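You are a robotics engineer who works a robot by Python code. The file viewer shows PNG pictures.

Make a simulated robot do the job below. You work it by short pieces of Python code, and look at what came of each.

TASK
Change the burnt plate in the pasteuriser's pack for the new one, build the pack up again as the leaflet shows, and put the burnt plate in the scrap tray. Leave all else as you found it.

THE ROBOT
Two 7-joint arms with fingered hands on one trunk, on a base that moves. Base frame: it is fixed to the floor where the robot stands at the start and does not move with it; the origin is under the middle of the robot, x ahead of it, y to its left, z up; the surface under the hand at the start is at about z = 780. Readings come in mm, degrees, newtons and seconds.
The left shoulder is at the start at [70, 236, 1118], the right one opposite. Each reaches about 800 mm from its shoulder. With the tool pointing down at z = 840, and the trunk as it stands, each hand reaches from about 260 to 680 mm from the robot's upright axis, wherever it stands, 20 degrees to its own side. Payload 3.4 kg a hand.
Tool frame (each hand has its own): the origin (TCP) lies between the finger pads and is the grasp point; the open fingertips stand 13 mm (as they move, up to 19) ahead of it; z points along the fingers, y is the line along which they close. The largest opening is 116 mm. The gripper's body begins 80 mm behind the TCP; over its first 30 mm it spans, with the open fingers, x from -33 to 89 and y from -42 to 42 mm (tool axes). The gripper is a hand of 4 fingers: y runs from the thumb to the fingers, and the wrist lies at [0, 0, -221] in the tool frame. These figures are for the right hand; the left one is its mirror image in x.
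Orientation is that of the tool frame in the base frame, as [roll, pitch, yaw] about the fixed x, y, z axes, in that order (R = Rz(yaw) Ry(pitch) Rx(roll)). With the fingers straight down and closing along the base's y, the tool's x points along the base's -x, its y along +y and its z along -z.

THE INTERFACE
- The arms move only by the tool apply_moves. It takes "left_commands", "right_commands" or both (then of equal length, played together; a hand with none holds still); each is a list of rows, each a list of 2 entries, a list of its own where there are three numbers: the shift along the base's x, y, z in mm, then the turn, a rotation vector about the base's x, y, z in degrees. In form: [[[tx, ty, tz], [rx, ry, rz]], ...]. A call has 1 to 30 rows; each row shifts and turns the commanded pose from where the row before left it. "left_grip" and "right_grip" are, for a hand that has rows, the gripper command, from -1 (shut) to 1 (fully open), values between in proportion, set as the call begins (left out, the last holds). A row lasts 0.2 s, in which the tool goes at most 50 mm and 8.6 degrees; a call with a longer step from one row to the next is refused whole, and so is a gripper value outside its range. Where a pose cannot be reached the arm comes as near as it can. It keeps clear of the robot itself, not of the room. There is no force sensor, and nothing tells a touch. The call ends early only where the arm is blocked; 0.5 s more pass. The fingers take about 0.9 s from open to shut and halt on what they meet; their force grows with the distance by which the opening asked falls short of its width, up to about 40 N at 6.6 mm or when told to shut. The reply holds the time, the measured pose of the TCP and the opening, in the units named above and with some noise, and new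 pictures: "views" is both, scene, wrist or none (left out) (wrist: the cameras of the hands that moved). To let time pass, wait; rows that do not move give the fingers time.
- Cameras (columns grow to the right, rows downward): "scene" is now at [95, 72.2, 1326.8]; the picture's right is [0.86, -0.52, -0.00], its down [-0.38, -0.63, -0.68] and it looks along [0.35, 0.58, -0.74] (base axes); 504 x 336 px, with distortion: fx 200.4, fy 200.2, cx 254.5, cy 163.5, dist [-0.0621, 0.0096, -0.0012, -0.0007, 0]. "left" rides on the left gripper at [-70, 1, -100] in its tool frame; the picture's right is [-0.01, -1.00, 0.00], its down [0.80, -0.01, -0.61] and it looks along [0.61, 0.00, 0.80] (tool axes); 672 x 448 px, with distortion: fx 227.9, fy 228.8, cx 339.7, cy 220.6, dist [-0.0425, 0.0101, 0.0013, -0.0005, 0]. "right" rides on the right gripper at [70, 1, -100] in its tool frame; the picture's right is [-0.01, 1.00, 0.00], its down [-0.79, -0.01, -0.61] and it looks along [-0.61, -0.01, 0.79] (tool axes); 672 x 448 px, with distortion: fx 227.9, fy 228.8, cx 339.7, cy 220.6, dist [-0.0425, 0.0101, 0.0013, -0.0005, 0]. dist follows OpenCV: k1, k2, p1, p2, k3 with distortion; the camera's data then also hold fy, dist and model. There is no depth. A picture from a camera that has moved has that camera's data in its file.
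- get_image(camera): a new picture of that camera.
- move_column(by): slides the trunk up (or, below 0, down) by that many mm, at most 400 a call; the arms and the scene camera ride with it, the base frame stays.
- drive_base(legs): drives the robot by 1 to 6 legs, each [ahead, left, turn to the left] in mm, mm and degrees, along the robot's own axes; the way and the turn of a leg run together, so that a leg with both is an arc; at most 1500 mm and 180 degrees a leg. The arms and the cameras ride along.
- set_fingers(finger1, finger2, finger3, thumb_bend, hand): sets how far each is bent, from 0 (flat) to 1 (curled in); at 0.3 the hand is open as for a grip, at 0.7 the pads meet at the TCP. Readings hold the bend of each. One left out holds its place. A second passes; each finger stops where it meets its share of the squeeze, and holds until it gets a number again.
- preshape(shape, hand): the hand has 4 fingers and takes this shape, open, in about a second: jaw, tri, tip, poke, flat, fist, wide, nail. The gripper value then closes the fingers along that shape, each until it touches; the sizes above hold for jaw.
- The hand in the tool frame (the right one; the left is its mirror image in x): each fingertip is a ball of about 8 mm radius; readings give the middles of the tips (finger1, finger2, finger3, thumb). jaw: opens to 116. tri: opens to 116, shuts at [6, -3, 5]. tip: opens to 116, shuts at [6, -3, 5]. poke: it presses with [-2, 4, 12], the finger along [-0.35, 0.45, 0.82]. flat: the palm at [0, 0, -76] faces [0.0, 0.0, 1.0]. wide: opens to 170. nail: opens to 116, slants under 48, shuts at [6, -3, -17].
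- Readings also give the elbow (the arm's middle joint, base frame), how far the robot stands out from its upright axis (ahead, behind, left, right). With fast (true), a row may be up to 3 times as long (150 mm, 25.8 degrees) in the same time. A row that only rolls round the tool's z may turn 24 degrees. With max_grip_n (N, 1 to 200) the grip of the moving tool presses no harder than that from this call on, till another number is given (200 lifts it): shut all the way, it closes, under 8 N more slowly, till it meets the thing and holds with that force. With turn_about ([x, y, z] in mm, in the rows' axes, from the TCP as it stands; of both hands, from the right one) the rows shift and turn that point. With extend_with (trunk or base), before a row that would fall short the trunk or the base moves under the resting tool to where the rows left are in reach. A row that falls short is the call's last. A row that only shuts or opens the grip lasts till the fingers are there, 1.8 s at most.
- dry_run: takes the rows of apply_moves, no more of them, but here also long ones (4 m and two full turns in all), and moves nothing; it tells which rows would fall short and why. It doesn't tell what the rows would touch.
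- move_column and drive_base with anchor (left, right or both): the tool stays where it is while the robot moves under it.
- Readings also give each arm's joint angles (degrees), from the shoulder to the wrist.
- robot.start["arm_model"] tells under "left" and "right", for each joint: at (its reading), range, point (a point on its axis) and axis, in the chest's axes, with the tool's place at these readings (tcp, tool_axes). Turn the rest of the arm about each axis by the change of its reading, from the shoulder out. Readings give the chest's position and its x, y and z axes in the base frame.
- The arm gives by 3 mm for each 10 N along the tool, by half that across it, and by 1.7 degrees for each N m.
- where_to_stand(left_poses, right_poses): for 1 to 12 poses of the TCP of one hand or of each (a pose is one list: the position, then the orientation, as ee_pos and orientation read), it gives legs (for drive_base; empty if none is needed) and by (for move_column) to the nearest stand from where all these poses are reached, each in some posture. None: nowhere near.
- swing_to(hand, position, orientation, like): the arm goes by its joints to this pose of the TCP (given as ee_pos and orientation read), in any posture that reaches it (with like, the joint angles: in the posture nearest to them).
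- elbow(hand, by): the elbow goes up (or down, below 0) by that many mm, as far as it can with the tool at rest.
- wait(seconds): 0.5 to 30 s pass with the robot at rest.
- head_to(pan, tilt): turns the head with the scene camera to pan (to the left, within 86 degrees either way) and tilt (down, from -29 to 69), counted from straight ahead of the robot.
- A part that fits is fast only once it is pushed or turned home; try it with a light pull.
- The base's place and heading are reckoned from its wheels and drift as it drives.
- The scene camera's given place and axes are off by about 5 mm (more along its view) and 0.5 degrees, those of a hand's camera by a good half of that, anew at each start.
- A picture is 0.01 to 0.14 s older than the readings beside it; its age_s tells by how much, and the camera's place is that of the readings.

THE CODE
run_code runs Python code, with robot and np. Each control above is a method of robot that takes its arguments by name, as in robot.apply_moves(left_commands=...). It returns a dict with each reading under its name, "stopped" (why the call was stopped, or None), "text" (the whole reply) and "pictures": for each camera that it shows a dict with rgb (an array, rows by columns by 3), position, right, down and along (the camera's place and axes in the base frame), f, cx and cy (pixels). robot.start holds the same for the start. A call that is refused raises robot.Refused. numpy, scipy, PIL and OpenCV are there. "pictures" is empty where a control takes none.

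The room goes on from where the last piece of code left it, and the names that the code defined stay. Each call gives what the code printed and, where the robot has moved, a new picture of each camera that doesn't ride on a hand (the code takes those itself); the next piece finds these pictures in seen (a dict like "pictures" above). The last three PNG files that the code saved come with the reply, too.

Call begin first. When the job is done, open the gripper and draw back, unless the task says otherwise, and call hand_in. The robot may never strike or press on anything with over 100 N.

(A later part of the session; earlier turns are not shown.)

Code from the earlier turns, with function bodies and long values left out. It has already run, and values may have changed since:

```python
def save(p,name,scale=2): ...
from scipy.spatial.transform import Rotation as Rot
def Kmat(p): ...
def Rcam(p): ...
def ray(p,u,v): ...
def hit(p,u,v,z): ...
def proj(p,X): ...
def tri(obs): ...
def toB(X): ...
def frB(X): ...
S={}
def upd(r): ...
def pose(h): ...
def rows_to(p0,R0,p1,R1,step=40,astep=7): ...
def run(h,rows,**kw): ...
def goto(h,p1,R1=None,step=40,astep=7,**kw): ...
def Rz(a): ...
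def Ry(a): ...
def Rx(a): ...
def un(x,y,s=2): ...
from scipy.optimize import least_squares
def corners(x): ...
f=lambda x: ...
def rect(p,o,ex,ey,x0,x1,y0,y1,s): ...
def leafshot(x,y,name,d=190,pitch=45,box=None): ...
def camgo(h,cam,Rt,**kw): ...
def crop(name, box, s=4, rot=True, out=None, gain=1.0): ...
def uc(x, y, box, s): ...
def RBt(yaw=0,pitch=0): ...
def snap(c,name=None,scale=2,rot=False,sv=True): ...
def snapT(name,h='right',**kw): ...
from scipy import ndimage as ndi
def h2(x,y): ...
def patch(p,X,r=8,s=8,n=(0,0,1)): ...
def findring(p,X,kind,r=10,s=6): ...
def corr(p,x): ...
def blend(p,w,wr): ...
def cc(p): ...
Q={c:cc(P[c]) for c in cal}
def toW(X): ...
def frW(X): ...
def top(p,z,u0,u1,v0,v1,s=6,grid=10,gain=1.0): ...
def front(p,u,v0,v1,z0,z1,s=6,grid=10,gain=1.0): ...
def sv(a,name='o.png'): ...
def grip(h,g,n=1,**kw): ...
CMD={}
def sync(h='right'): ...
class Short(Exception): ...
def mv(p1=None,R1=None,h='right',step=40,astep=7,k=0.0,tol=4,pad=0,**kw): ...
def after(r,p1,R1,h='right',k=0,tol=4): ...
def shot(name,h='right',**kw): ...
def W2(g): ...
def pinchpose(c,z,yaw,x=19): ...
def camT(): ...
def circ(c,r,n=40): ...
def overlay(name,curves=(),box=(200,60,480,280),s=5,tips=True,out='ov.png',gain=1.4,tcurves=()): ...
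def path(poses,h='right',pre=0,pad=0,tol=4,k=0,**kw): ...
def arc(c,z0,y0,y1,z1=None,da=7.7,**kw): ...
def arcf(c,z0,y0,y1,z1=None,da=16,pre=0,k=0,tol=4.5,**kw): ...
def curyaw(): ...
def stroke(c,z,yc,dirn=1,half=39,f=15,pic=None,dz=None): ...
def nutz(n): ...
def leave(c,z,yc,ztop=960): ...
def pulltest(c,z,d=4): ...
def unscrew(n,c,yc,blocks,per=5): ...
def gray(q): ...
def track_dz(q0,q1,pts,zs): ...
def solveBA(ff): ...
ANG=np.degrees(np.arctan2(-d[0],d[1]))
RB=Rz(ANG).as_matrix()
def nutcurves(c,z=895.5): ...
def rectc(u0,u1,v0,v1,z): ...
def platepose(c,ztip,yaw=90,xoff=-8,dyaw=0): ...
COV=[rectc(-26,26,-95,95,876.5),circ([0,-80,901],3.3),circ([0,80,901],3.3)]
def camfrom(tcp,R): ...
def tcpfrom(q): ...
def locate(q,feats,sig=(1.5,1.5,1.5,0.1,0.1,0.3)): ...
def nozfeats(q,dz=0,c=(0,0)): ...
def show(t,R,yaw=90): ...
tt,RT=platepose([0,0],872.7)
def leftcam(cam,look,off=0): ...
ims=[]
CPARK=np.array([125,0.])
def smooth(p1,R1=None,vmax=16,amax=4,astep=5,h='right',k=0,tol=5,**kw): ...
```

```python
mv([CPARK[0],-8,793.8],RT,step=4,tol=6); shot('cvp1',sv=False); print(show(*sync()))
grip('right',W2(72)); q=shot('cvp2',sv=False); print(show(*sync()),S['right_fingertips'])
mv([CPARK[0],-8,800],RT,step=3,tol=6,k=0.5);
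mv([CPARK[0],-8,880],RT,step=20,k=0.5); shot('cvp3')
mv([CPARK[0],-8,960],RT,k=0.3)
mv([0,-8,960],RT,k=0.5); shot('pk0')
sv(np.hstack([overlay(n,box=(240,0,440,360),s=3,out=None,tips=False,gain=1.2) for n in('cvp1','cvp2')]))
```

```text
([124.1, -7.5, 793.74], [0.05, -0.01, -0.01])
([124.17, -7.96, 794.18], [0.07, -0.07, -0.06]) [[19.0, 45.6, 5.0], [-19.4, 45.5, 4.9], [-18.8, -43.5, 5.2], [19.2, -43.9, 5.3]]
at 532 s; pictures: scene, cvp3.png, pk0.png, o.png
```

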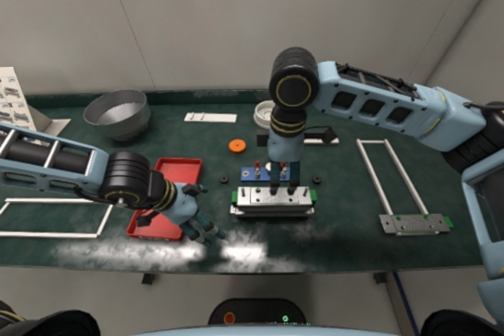

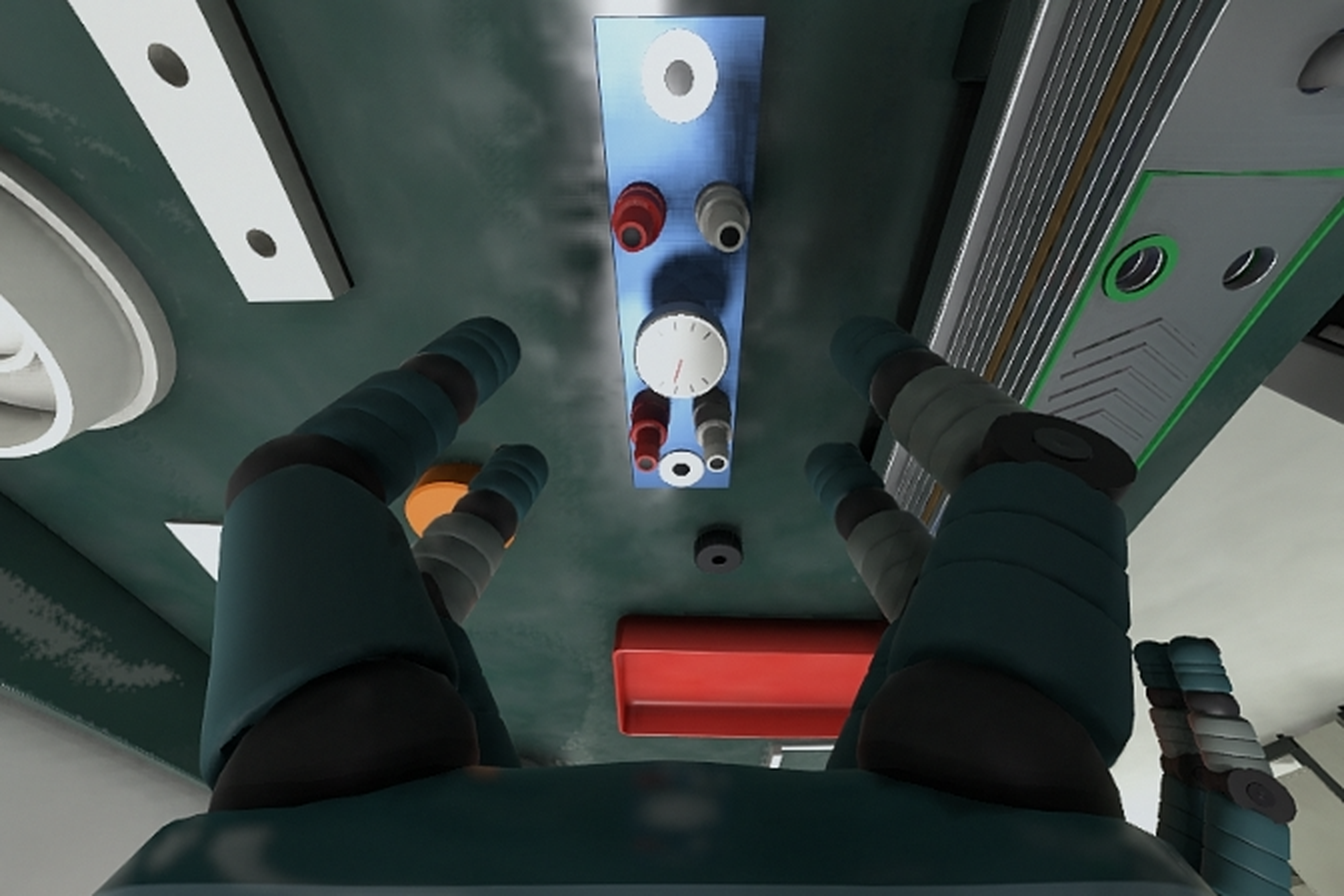

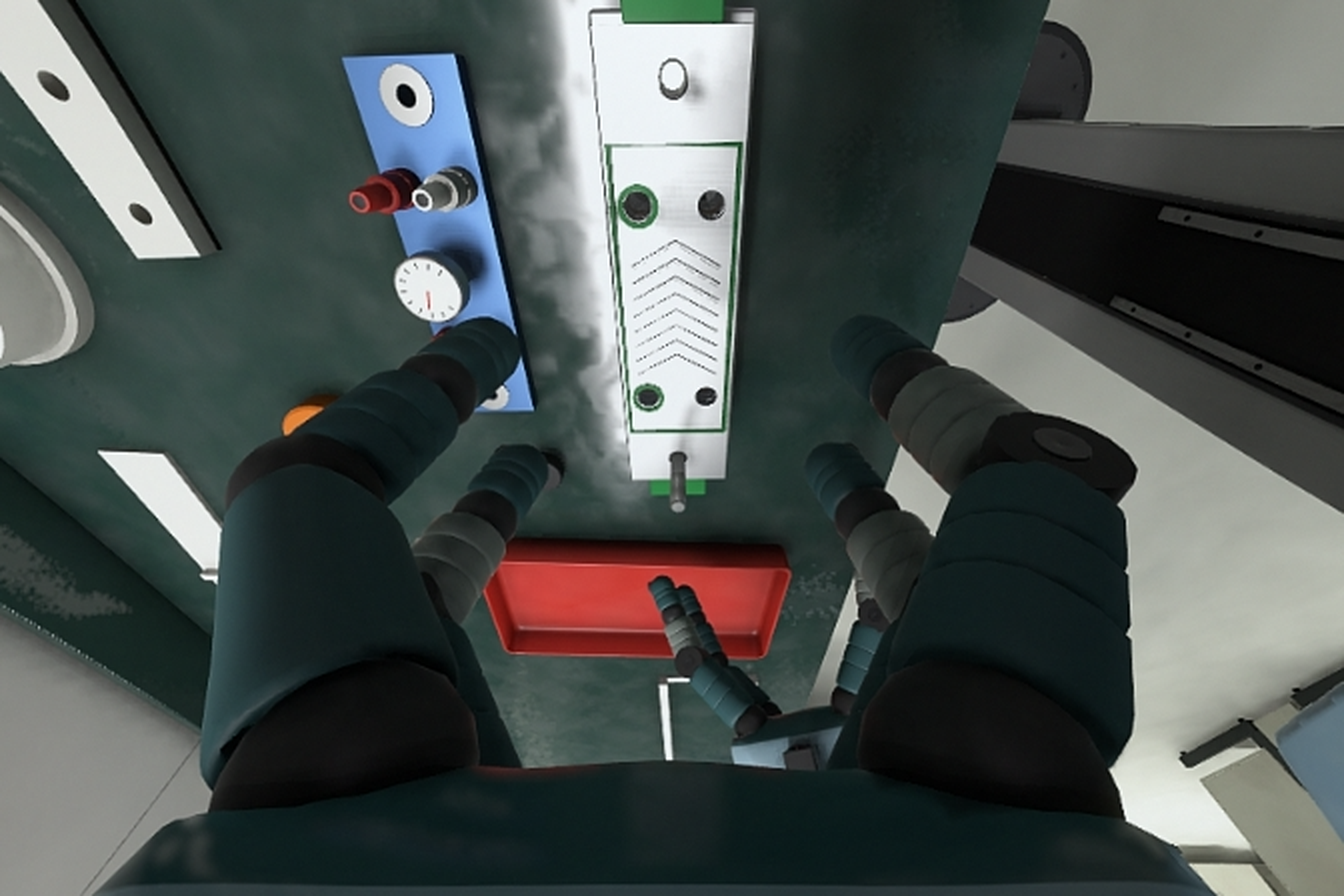

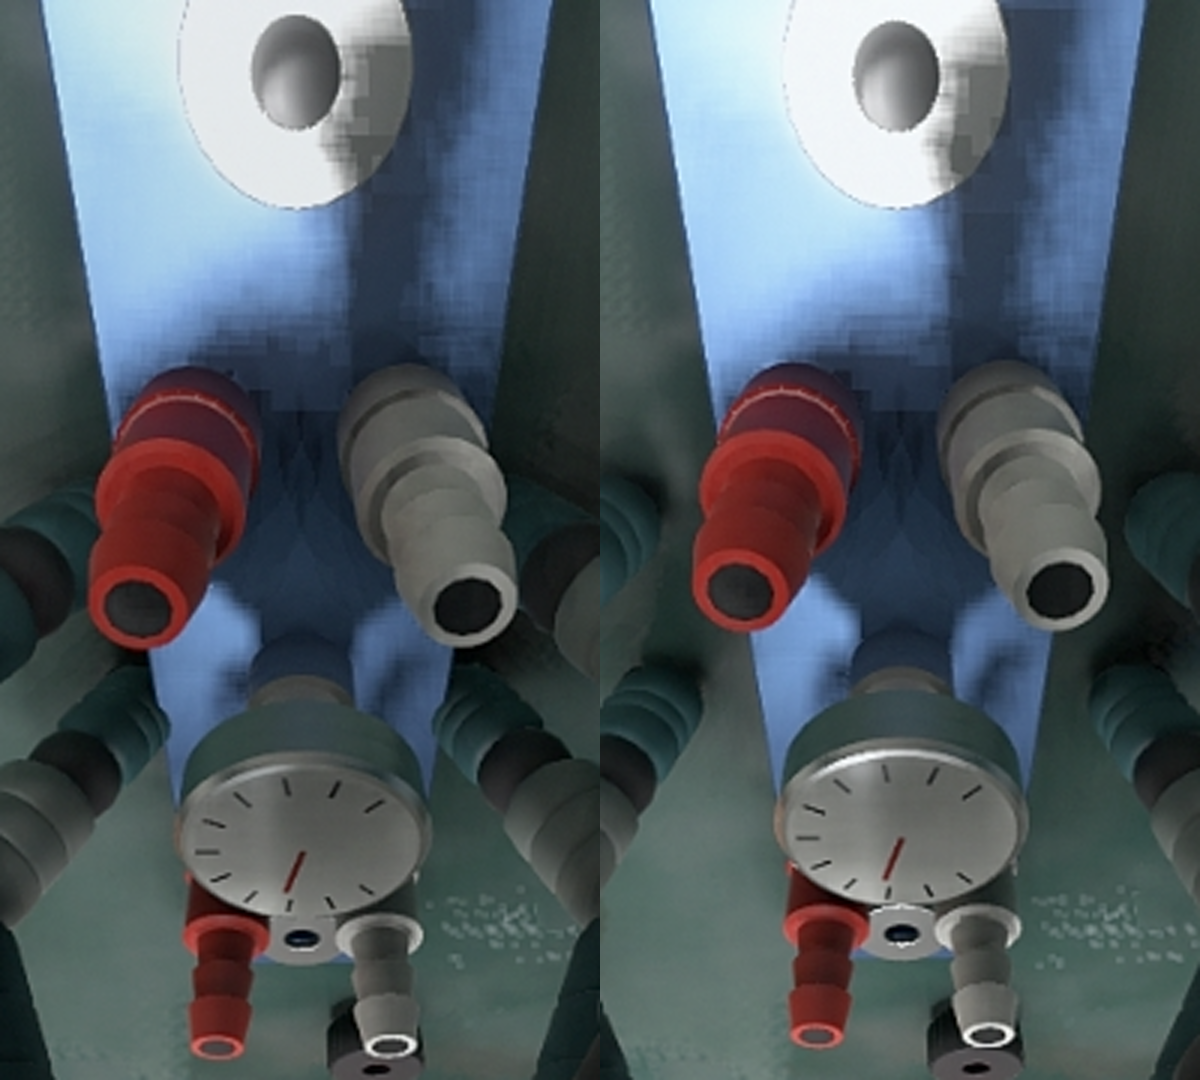

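```python
def platemodel(L=95,Wd=26,holes=True,rodholes=False):
    pts=[];nrm=[];grp=[]
    for v in np.arange(-L+4,L-3,4.):
        for s_ in(-1,1): pts.append([s_*Wd,v,0]);nrm.append([s_,0,0]);grp.append(0 if s_<0 else 1)
    for u in(-24,-22,-20,-18,18,20,22,24):
        for s_ in(-1,1): pts.append([u,s_*L,0]);nrm.append([0,s_,0]);grp.append(2 if s_<0 else 3)
    cs=[(u,v,5.0) for u in(-14,14) for v in(-42,42)] if holes else []
    if rodholes: cs+=[(0,-80,4.7),(0,80,4.7)]
    for j,(u,v,r) in enumerate(cs):
        for a in np.arange(0,360,20.):
            n=np.array([np.cos(np.radians(a)),np.sin(np.radians(a)),0]);pts.append(np.array([u,v,0])+r*n);nrm.append(n);grp.append(4+j)
    return np.array(pts,float),np.array(nrm,float),np.array(grp)
def sample(img,uv):
    return np.stack([ndi.map_coordinates(img[...,c],[uv[...,1],uv[...,0]],order=1,mode='nearest') for c in range(3)],-1)
def edgefit(cam,rgb,model,t,R,sig=(3,3,3,0.3,0.3,1.5),radii=(5,3,2,1.5),mask=None,verbose=False):
    """pose (t,R) of a model in the frame in which cam is given"""
    img=np.sqrt(rgb.astype(np.float32)/255); pts,nrm,grp=model; x=np.zeros(6)
    def X(x,p): return t+x[:3]+(Rot.from_rotvec(x[3:],degrees=True)*R).apply(p)
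    for rad in radii:
        Xw=X(x,pts); ok=((Xw-cam['position'])@cam['along'])>20
        uv=proj(cam,Xw); 
        tg=np.cross(nrm,[0,0,1.]); tuv=proj(cam,X(x,pts+0.2*tg))-uv; tuv/=np.linalg.norm(tuv,axis=1,keepdims=True); n2=np.stack([tuv[:,1],-tuv[:,0]],1)
        ok&=(uv[:,0]>3)&(uv[:,0]<668)&(uv[:,1]>2)&(uv[:,1]<445)
        if mask is not None: ok&=mask(Xw,uv)
        ss=np.arange(-rad,rad+.01,0.2); c=uv[:,None]+ss[None,:,None]*n2[:,None]
        g=np.linalg.norm(sample(img,c+0.6*n2[:,None])-sample(img,c-0.6*n2[:,None]),axis=-1)
        gw=g*np.exp(-0.5*(ss/(rad*0.9))**2); j=gw.argmax(1); gm=g[np.arange(len(j)),j]
        ok&=(gm>0.05)&(j>0)&(j<len(ss)-1); tgt=uv+ss[j][:,None]*n2
        def f(y): return np.r_[((proj(cam,X(y,pts[ok]))-tgt[ok])*n2[ok]).sum(1)/0.5,2*y/np.array(sig)]
        s=least_squares(f,x,loss='cauchy',f_scale=1.0); x=s.x
    r=s.fun[:-6]*0.5
    if verbose: print('n',ok.sum(),'med',np.median(np.abs(r)).round(2),{int(g_):(int((grp[ok]==g_).sum()),float(np.median(r[grp[ok]==g_]).round(2))) for g_ in np.unique(grp[ok])})
    return t+x[:3],Rot.from_rotvec(x[3:],degrees=True)*R
def platecurves(t,R,L=95,Wd=26):
    a=np.linspace(0,2*np.pi,30); cs=np.array([[-Wd,-L,0],[-Wd,L,0],[Wd,L,0],[Wd,-L,0],[-Wd,-L,0]],float)
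    out=[np.array([p+(q-p)*s for p,q in zip(cs[:-1],cs[1:]) for s in np.linspace(0,1,25)])]
    for u,v,r in[(u,v,5) for u in(-14,14) for v in(-42,42)]+[(0,-80,4.7),(0,80,4.7)]: out.append(np.stack([u+r*np.cos(a),v+r*np.sin(a),0*a],1))
    return [t+R.apply(c) for c in out]
PM=platemodel(); RW=Rz(ANG)
def showp(t,R): return np.round(toW(t),2).tolist(),np.round(RB.T@(R*RW.inv()).as_rotvec(degrees=True),2).tolist()
for z in(930,900):
    mv([0,-8,z],RT,k=0.4); q=shot(f'pk{z}',sv=False)
for n in('pk0','pk930','pk900'):
    t,R=edgefit(Q[n],Q[n]['rgb'],PM,frW([0,0,864.3]),RW,verbose=True); print(n,showp(t,R))
overlay('pk900',platecurves(t,R)+COV[1:],box=(220,0,460,340),s=4,gain=1.0)
for n in('rk1','rk2'):
    t,R=edgefit(Q[n],Q[n]['rgb'],platemodel(rodholes=True),frW([-55.2,-399.5,795]),RW,verbose=True); print(n,showp(t,R))
```

```text
n 169 med 0.2 {0: (46, -0.1), 1: (39, -0.18), 2: (4, 0.9), 3: (8, -0.05), 4: (18, -0.14), 5: (18, -0.09), 6: (18, 0.08), 7: (18, 0.24)}
pk0 ([-0.77, -0.12, 865.15], [-0.01, -0.01, 0.24])
n 153 med 0.19 {0: (46, 0.08), 1: (27, 0.09), 3: (8, 0.01), 4: (18, -0.18), 5: (18, -0.03), 6: (18, 0.08), 7: (18, 0.21)}
pk930 ([-0.54, 0.15, 864.44], [-0.04, -0.06, 0.08])
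n 166 med 0.22 {0: (45, 0.09), 1: (41, 0.17), 3: (8, -0.11), 4: (18, -0.21), 5: (18, 0.05), 6: (18, -0.3), 7: (18, 0.26)}
pk900 ([-0.28, 0.0, 862.96], [0.54, -0.12, -0.07])
n 202 med 0.22 {0: (39, -0.07), 1: (44, -0.07), 2: (8, 0.04), 3: (8, 0.19), 4: (18, 0.34), 5: (18, 0.16), 6: (18, 0.15), 7: (18, 0.4), 8: (13, 0.41), 9: (18, 0.07)}
rk1 ([-55.54, -400.5, 795.41], [-0.36, -0.82, -0.52])
n 164 med 0.12 {1: (45, 0.08), 2: (8, -0.01), 3: (7, 0.11), 4: (17, -0.1), 5: (18, 0.08), 6: (18, -0.09), 7: (18, 0.32), 8: (15, 0.11), 9: (18, 0.08)}
rk2 ([-55.34, -399.35, 796.05], [-0.08, -0.05, -0.31])
at 533 s; pictures: scene, ov.png
```

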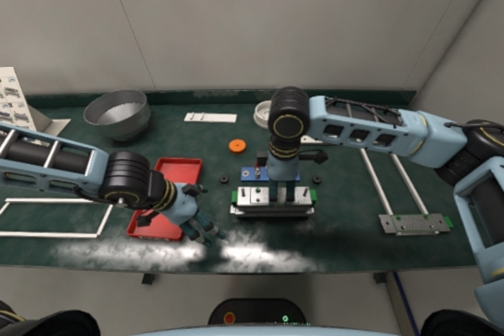

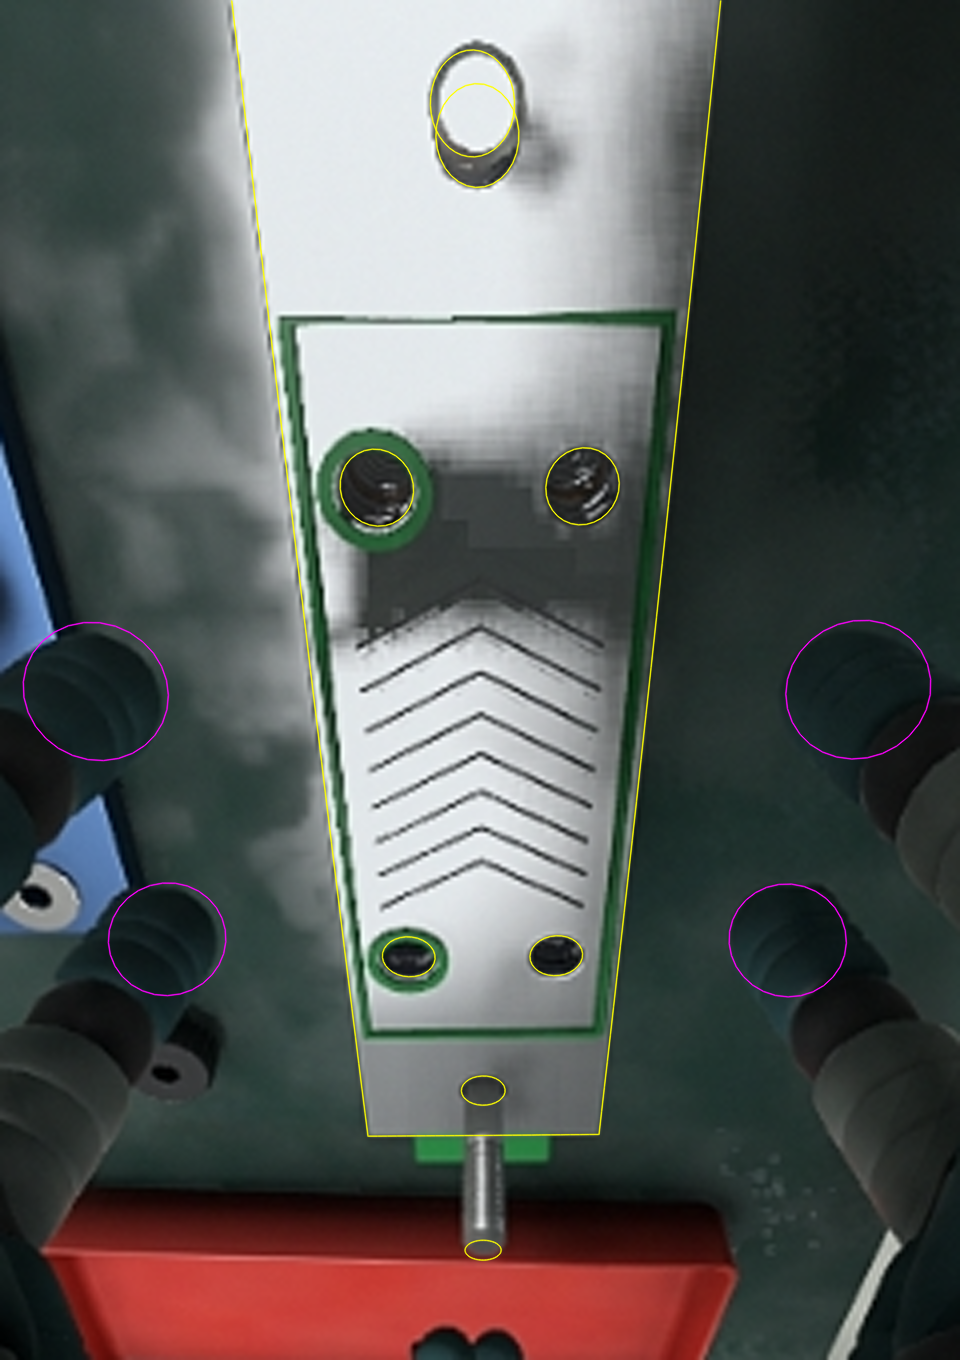

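```python
def relfit(q,c,ztop,yaw=0,model=None,sig=(3,3,3,0.15,0.15,1.5),verbose=False):
    """fit a plate expected at (c,ztop); returns its world pose and its pose in the tool frame"""
    t,R=edgefit(q,q['rgb'],model or PM,frW([c[0],c[1],ztop]),Rz(ANG+yaw),sig=sig,verbose=verbose)
    tt_,Rt=tcpfrom(q); return t,R,Rt.inv().apply(t-tt_),Rt.inv()*R
def servo_on_plate(c,ztop,hy,dz=0.8,xoff=-8,pyaw=0,it=3,model=None,name='sv'):
    """put the tips' middles dz above the plate's top, centred, by the picture"""
    want=np.array([xoff,0,4.6+dz])
    for i in range(it+1):
        q=shot(name,sv=False); t,R,tr,Rr=relfit(q,c,ztop,pyaw,model)
        Rt=tcpfrom(q)[1]; err=Rt.apply(tr-want)
        ey=((R*Rt.inv()*RBt(hy)*RW.inv()).as_rotvec(degrees=True)[2])
        print(' plate',showp(t,R),'in tool',tr,'err',RB.T@err,'yaw err',round(ey,2))
        if i==it or (np.abs(RB.T@err)<[0.7,0.9,0.45]).all() and abs(ey)<0.3: break
        p0,R0=CMD['right']; mv(toW(p0+0.8*err),Rz(0.8*ey)*R0)
    return t,R,tr
t,R=platepose([-0.5,0],866.5); mv(t,R,step=12,k=0.5,right_grip=W2(66))
tp,Rp,tr=servo_on_plate([-0.5,0],864.2,90)
shot('l1',h='left',sv=False); crop('l1',(520,220,880,520),s=3,gain=1.3,out='t1.png')
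grip('right',-1,max_grip_n=10); print(S['right_grip_width'],S['right_fingertips'])
q=shot('g0',sv=False); t,R,tr,Rr=relfit(q,[-0.5,0],864.2); print(showp(t,R),tr)
shot('l2',h='left',sv=False); crop('l2',(520,220,880,520),s=3,gain=1.3,out='t2.png')
overlay('g0',platecurves(t,R),box=(220,0,460,340),s=4,gain=1.2)
```

```text
plate ([-0.27, -0.29, 862.98], [0.14, 0.33, -0.04]) in tool [-7.7  -1.2   6.85] err [ 1.2  -0.31 -1.46] yaw err -0.09
 plate ([-0.29, -0.46, 863.09], [0.08, 0.01, -0.04]) in tool [-7.46 -1.17  6.52] err [ 1.17 -0.54 -1.12] yaw err -0.09
 plate ([-0.05, 0.17, 863.23], [0.23, 0.6, -0.05]) in tool [-7.41 -0.31  5.87] err [ 0.31 -0.59 -0.47] yaw err -0.11
 plate ([-0.51, 0.01, 863.48], [0.32, -0.09, -0.04]) in tool [-8.98 -0.02  4.33] err [0.02 0.98 1.07] yaw err -0.04
47.5 [[18.8, 31.0, 5.6], [-19.0, 31.3, 4.0], [-19.2, -30.2, 4.0], [19.3, -30.5, 3.4]]
([-0.41, 0.17, 864.02], [0.05, 0.02, -0.14]) [-9.06 -0.01  3.72]
at 537 s; pictures: scene, t1.png, t2.png, ov.png
```

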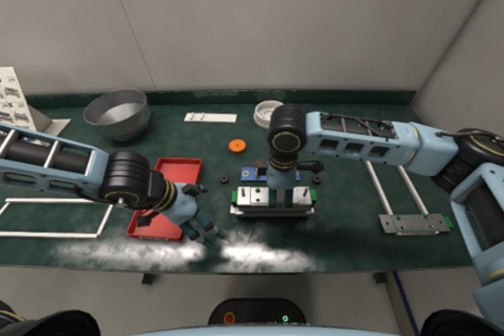

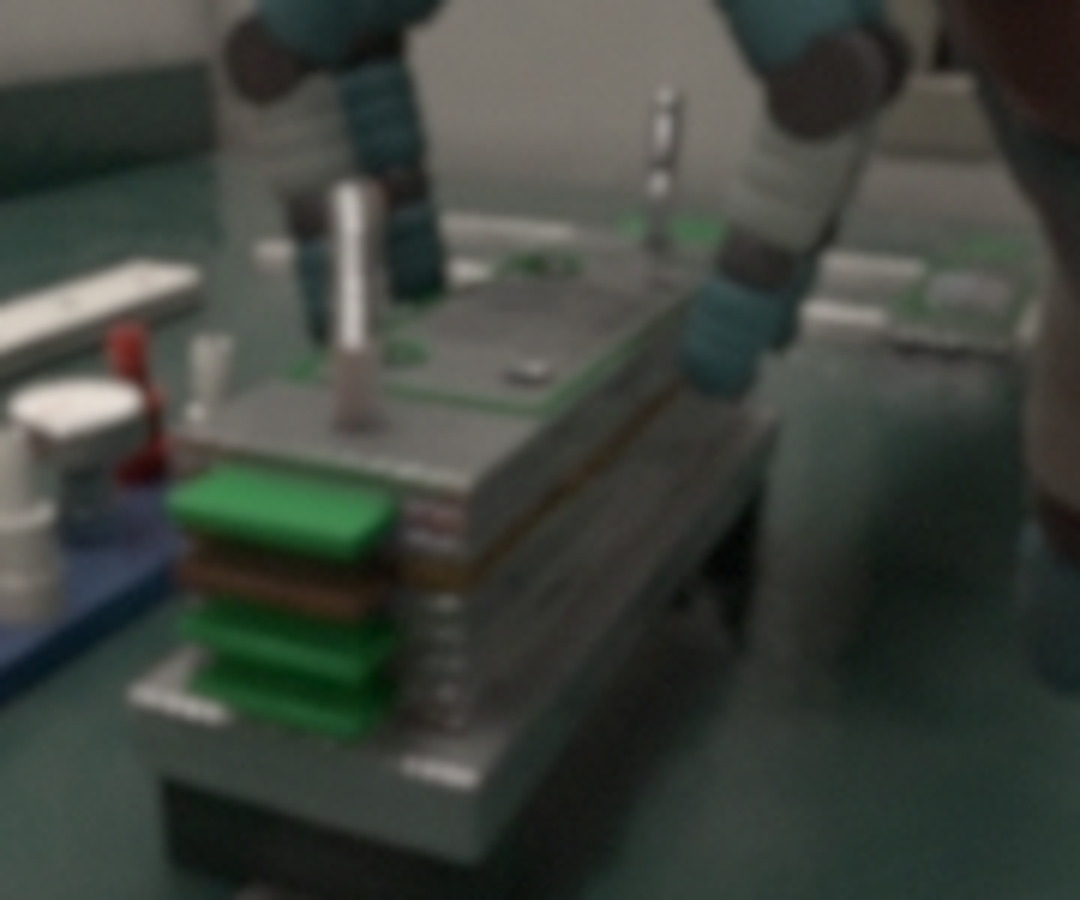

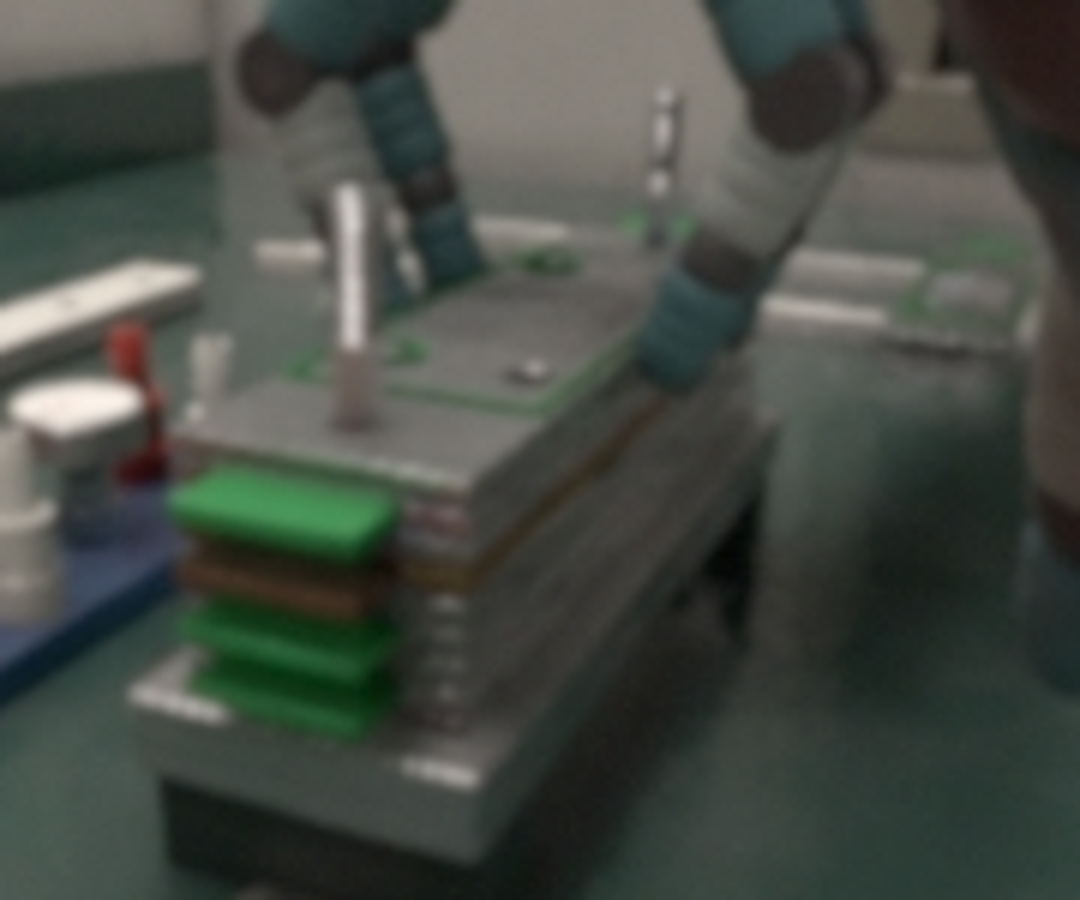

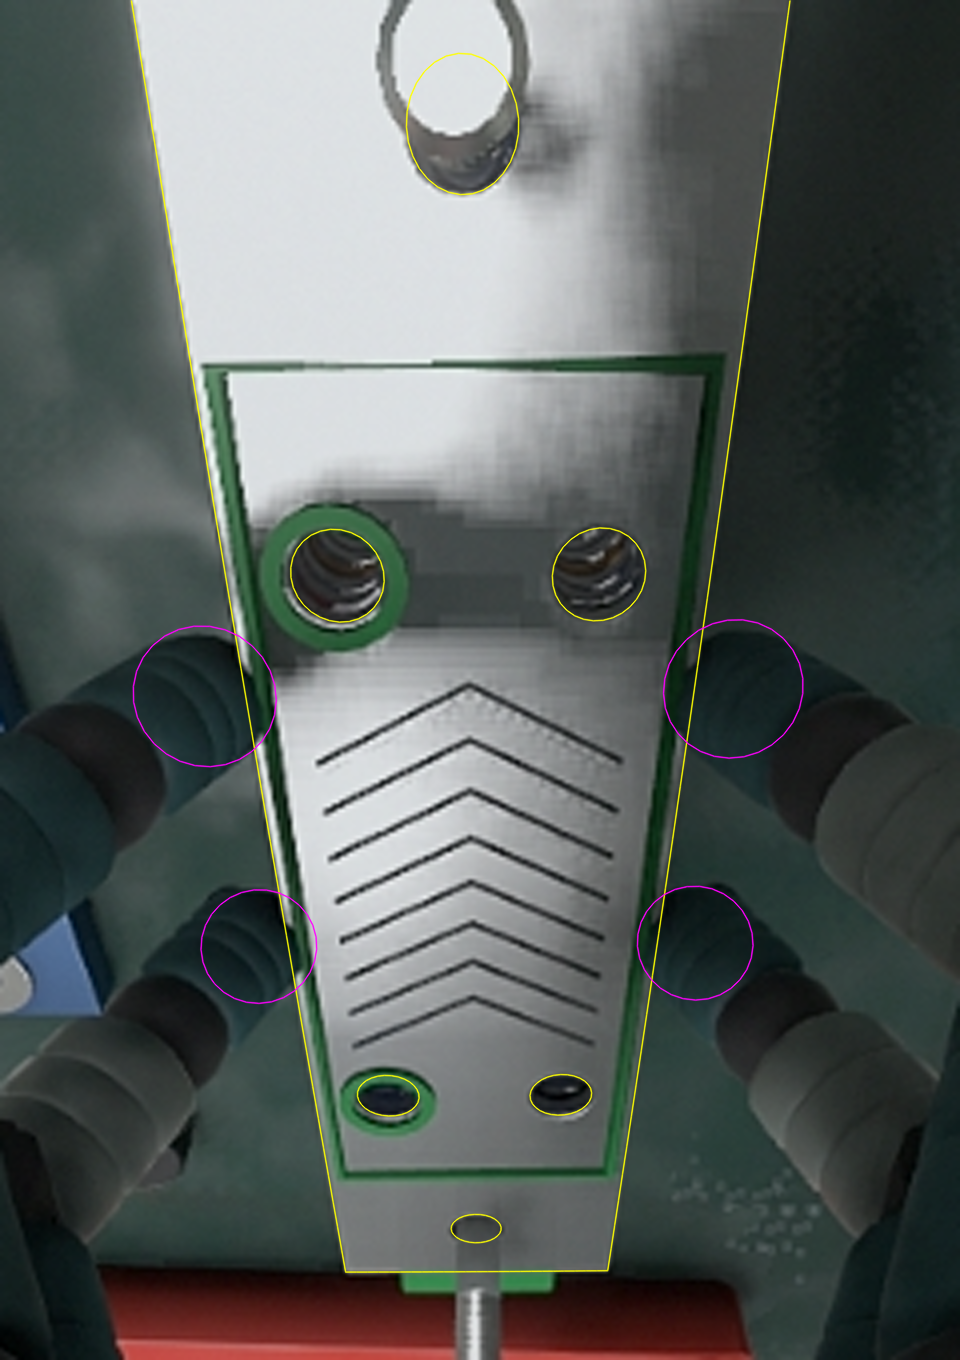

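```python
p0=toW(CMD['right'][0]); print(p0)
print(mv(p0+[0,0,8],step=2,tol=7)); print(S['right_grip_width'],S['right_fingertips'])
q=shot('g1',sv=False); t,R,tr,Rr=relfit(q,[-0.5,0],872); print(showp(t,R),tr)
shot('l2',h='left',sv=False); crop('l2',(520,220,880,520),s=3,gain=1.3,out='t2.png')
```

```text
[  1.07  -9.14 868.07]
(array([-0.26,  0.77, -2.47]), array([0.03, 0.14, 0.28]))
47.6 [[19.1, 32.7, 5.0], [-20.0, 32.4, 3.5], [-19.2, -30.2, 4.0], [19.3, -30.5, 3.4]]
([0.4, -0.49, 870.91], [0.03, 0.02, -0.02]) [-9.03  0.06  3.72]
at 539 s; pictures: scene, t2.png
```

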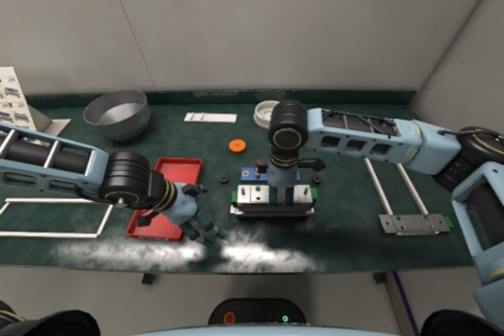

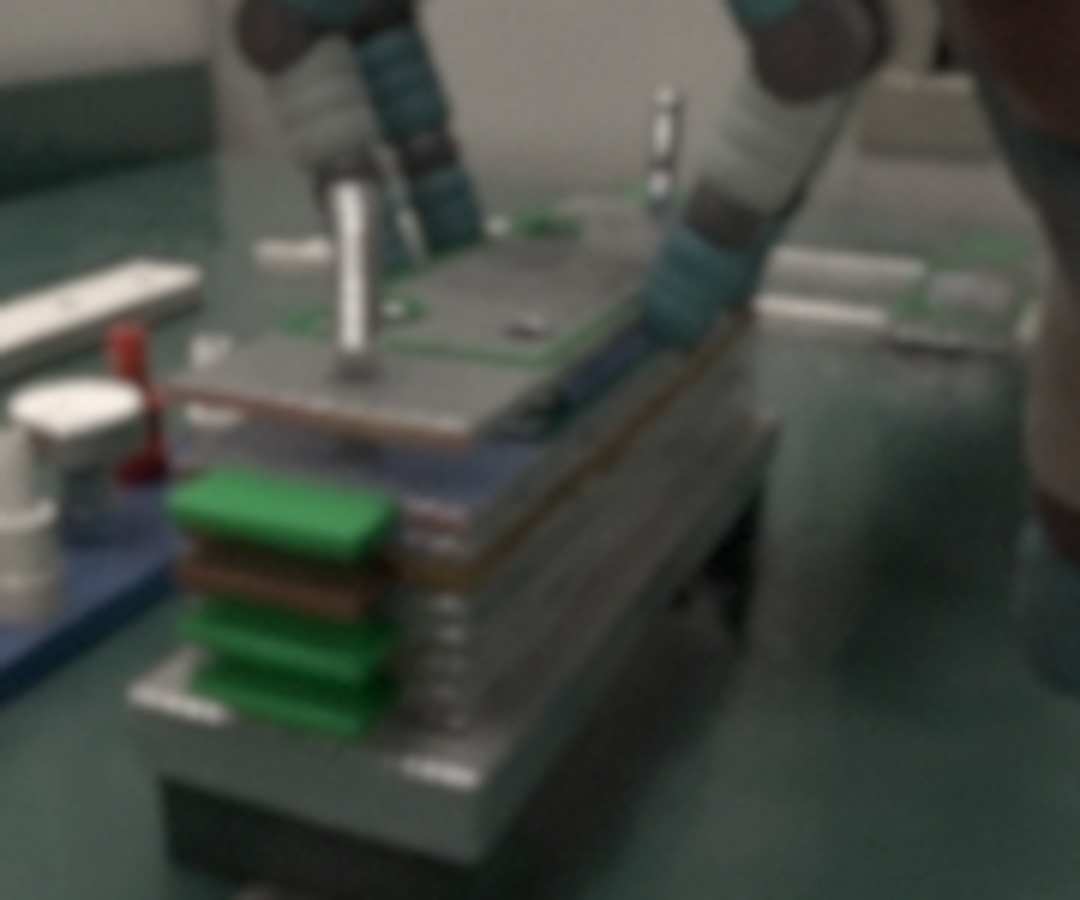

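```python
def liftoff(name):
    p0=toW(CMD['right'][0])
    print(mv([p0[0],p0[1],900],step=4,tol=6)); shot(name+'_900',sv=False)
    print(mv([p0[0],p0[1],913],step=3,tol=6)); q=shot(name+'_913',sv=False)
    t,R,tr,Rr=relfit(q,[-0.4,0],909); print(showp(t,R),tr,S['right_grip_width'])
    mv([p0[0],p0[1],935],step=12,k=0.5)
    return t,R,tr
t,R,tr=liftoff('p9')
a=overlay('p9_900',COV[1:],box=(260,0,420,120),s=5,gain=1.0,out=None,tips=False);b=overlay('p9_913',platecurves(t,R)+COV[1:],box=(260,0,420,120),s=5,gain=1.0,out=None,tips=False); sv(np.hstack([a,b]))
SLOT={'A':np.array([172,-400.]),'B':np.array([97,-400.]),'C':np.array([22,-399.5])}
def tcp_for(c,ztop,tr,R): return np.array([c[0],c[1],ztop])-RB.T@R.apply(tr)
RT=RBt(90)
tA=tcp_for(SLOT['A'],795.6,tr,RT); print(tA)
p0,R0=CMD['right']; print(robot.dry_run(right_commands=rows_to(p0,R0,frW([tA[0],tA[1],900]),RT)+rows_to(frW([tA[0],tA[1],900]),RT,frW(tA),RT))['text'])
```

```text
(array([-1.1,  1.1, -0.3]), array([0.03, 0.14, 0.28]))
(array([-0.71,  2.12, -0.3 ]), array([0.03, 0.14, 0.28]))
([-0.08, 1.9, 908.96], [-0.02, -0.0, -0.06]) [-9.07  0.12  3.97] 47.4
[ 172.12 -409.07  799.57]
right hand would fall short: row 11, 14 (row 11: joint 7 at its end (1 is at the shoulder); short by 23.0 mm and 0.0 degrees; another posture of the arm reaches the last pose; with extend_with the robot looks for a place from which the rows are in reach)
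right fingertips at the last pose, as now bent (base frame): [[680.0, 54.0, 794.0], [667.0, 89.0, 795.0], [726.0, 111.0, 795.0], [739.0, 76.0, 795.0]]
at 543 s; pictures: scene, o.png
```

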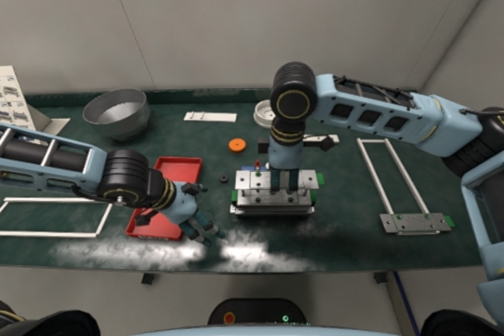

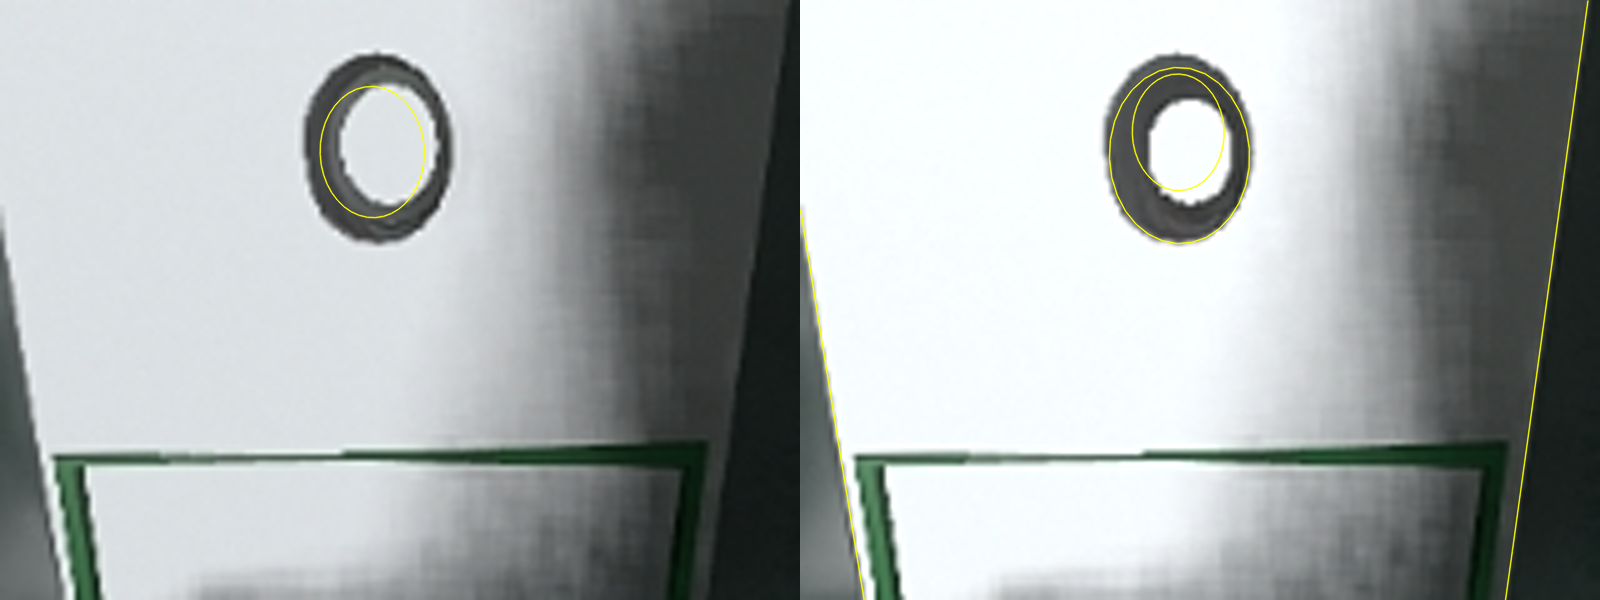

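```python
RTm=RBt(-90)
def turnpath(p1,y0,y1,**kw):
    p0=toW(CMD['right'][0]); n=24
    s_=(1-np.cos(np.linspace(0,np.pi,n+1)))/2*0.4+np.linspace(0,1,n+1)*0.6
    poses=[(p0+(np.array(p1)-p0)*s,RBt(y0+(y1-y0)*s)) for s in s_[1:]]
    return path(poses,**kw)
def to_rack(slot,ztop,tr):
    t=tcp_for(SLOT[slot],ztop,tr,RTm)
    smooth([20,-150,935],RT,vmax=35,amax=10)
    print(turnpath([t[0]-30,t[1]+20,900],90,-90,k=0.4))
    smooth(t+[0,0,25],RTm,vmax=25,amax=8,k=0.6)
    print(mv(t+[0,0,5],RTm,step=8,k=0.5),S['right_joint angles'])
    return t
tA=to_rack('A',795.6,tr)
for dz in(2.5,1,-0.5,-2):
    mv(tA+[0,0,dz],RTm,tol=6); print(dz,show(*sync(),yaw=-90))
q=shot('g2'); t,R,tr2,Rr=relfit(q,SLOT['A'],795.6); print(showp(t,R),tr2)
```

```text
(array([ 0.35,  1.04, -1.32]), array([-0.  , -0.1 , -0.15]))
(array([0.09, 0.3 , 0.49]), array([-0.1 , -0.1 , -0.25])) [75.2, 48.9, -80.9, 53.0, 83.4, -82.3, 3.9]
2.5 ([172.44, -391.17, 801.15], [0.06, 0.08, 0.3])
1 ([172.49, -391.08, 801.06], [0.05, 0.08, 0.34])
-0.5 ([171.5, -391.93, 800.01], [-0.01, 0.03, 0.29])
-2 ([171.59, -391.96, 799.95], [-0.01, 0.03, 0.29])
([171.31, -400.97, 796.12], [-0.21, 0.02, 0.17]) [-9.05 -0.17  3.81]
at 558 s; pictures: scene, g2.png
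```

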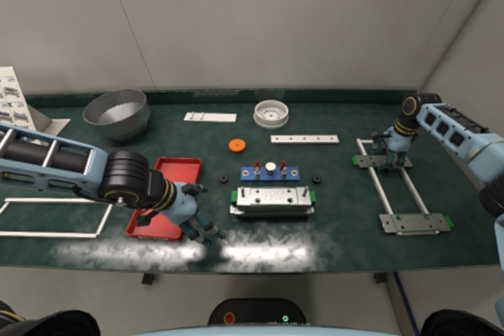

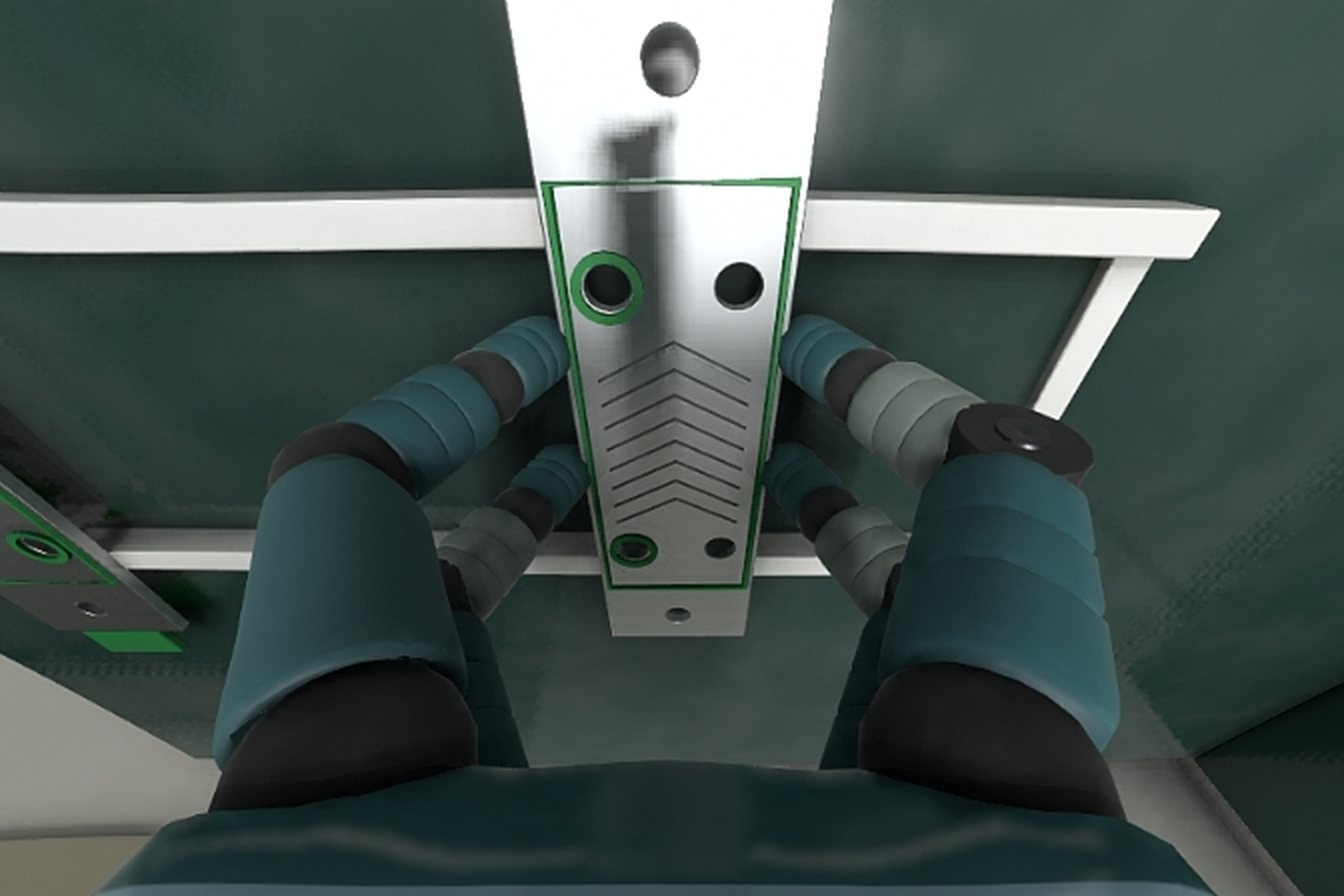

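```python
def release_up(t,R,name='rel'):
    mv(t+[0,0,-0.3],R,tol=6); grip('right',W2(63)); shot(name,sv=False)
    mv(t+[0,0,25],R,step=8,k=0.6); shot(name+'2',sv=False)
    mv([t[0],t[1],900],R,k=0.4)
release_up(tA,RTm)
t,R,_,_=relfit(Q['rel2'],SLOT['A'],796); print(showp(t,R))
p0,R0=CMD['right']; tD=np.array([248,-391,799.6]);print(robot.dry_run(right_commands=rows_to(p0,R0,frW([tD[0],tD[1],850]),RTm)+rows_to(frW([tD[0],tD[1],850]),RTm,frW(tD),RTm))['text'])
sv(top(Q['rk0'],791.6,-90,330,-480,-320,3,grid=20),'t1.png')
def to_pack():
    turnpath([20,-150,940],-90,90,k=0.3)
    mv([-0.4,-8.5,930],RT,k=0.5)
def pick_pack(ztop,dz=0.5):
    t,R=platepose([-0.4,0],ztop+14); mv(t,R,step=20,k=0.5,right_grip=W2(66))
    t,R=platepose([-0.4,0],ztop+1.5); mv(t,R,step=6,k=0.5)
    tp,Rp,tr=servo_on_plate([-0.4,0],ztop,90,dz=dz,it=2)
    grip('right',-1,max_grip_n=10); print(S['right_grip_width'],S['right_fingertips'])
    q=shot('g0',sv=False); t,R,tr,Rr=relfit(q,[-0.4,0],ztop); print(showp(t,R),tr)
    p0=toW(CMD['right'][0]); print(mv(p0+[0,0,9],step=2,tol=7))
    q=shot('g1',sv=False); t,R,tr,Rr=relfit(q,[-0.4,0],ztop+8); print(showp(t,R),tr,S['right_grip_width'])
    shot('l2',h='left',sv=False); crop('l2',(520,220,880,520),s=3,gain=1.3,out='t2.png')
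    overlay('g1',platecurves(t,R),box=(220,0,460,340),s=3,gain=1.2)
to_pack(); pick_pack(859.0)
```

```text
([171.61, -399.14, 796.18], [-0.37, 0.1, 0.18])
right hand would fall short: row 2, 3, 4, 5 (row 2: the arm is stretched; short by 5.0 mm and 0.0 degrees; no clear posture reaches the last pose from here; it does with the base 100.0 mm ahead and 0.0 to the left; it does with the tool turned by [11.0, -28.0, 0.0] degrees about the base axes; with extend_with the robot looks for a place from which the rows are in reach)
right fingertips at the last pose, as now bent (base frame): [[798.0, 157.0, 794.0], [812.0, 122.0, 794.0], [739.0, 94.0, 794.0], [724.0, 129.0, 794.0]]
 plate ([-1.08, 0.85, 858.68], [0.1, -0.02, -0.1]) in tool [-7.78 -0.21  6.65] err [ 0.21 -0.21 -1.55] yaw err -0.04
 plate ([-0.21, 1.02, 858.85], [0.07, 0.01, -0.13]) in tool [-7.53 -0.29  5.33] err [ 0.29 -0.47 -0.24] yaw err -0.11
47.1 [[18.8, 31.6, 5.2], [-19.5, 32.3, 4.6], [-19.2, -31.2, 4.8], [18.6, -30.5, 3.5]]
([-0.66, 0.95, 859.04], [0.04, -0.02, -0.18]) [-7.45  0.29  4.8 ]
(array([0.4 , 2.27, 0.19]), array([0.09, 0.04, 0.14]))
([-0.31, 1.12, 868.42], [-0.12, 0.05, -0.22]) [-7.45  0.27  4.82] 47.1
at 576 s; pictures: scene, t1.png, t2.png, ov.png
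```

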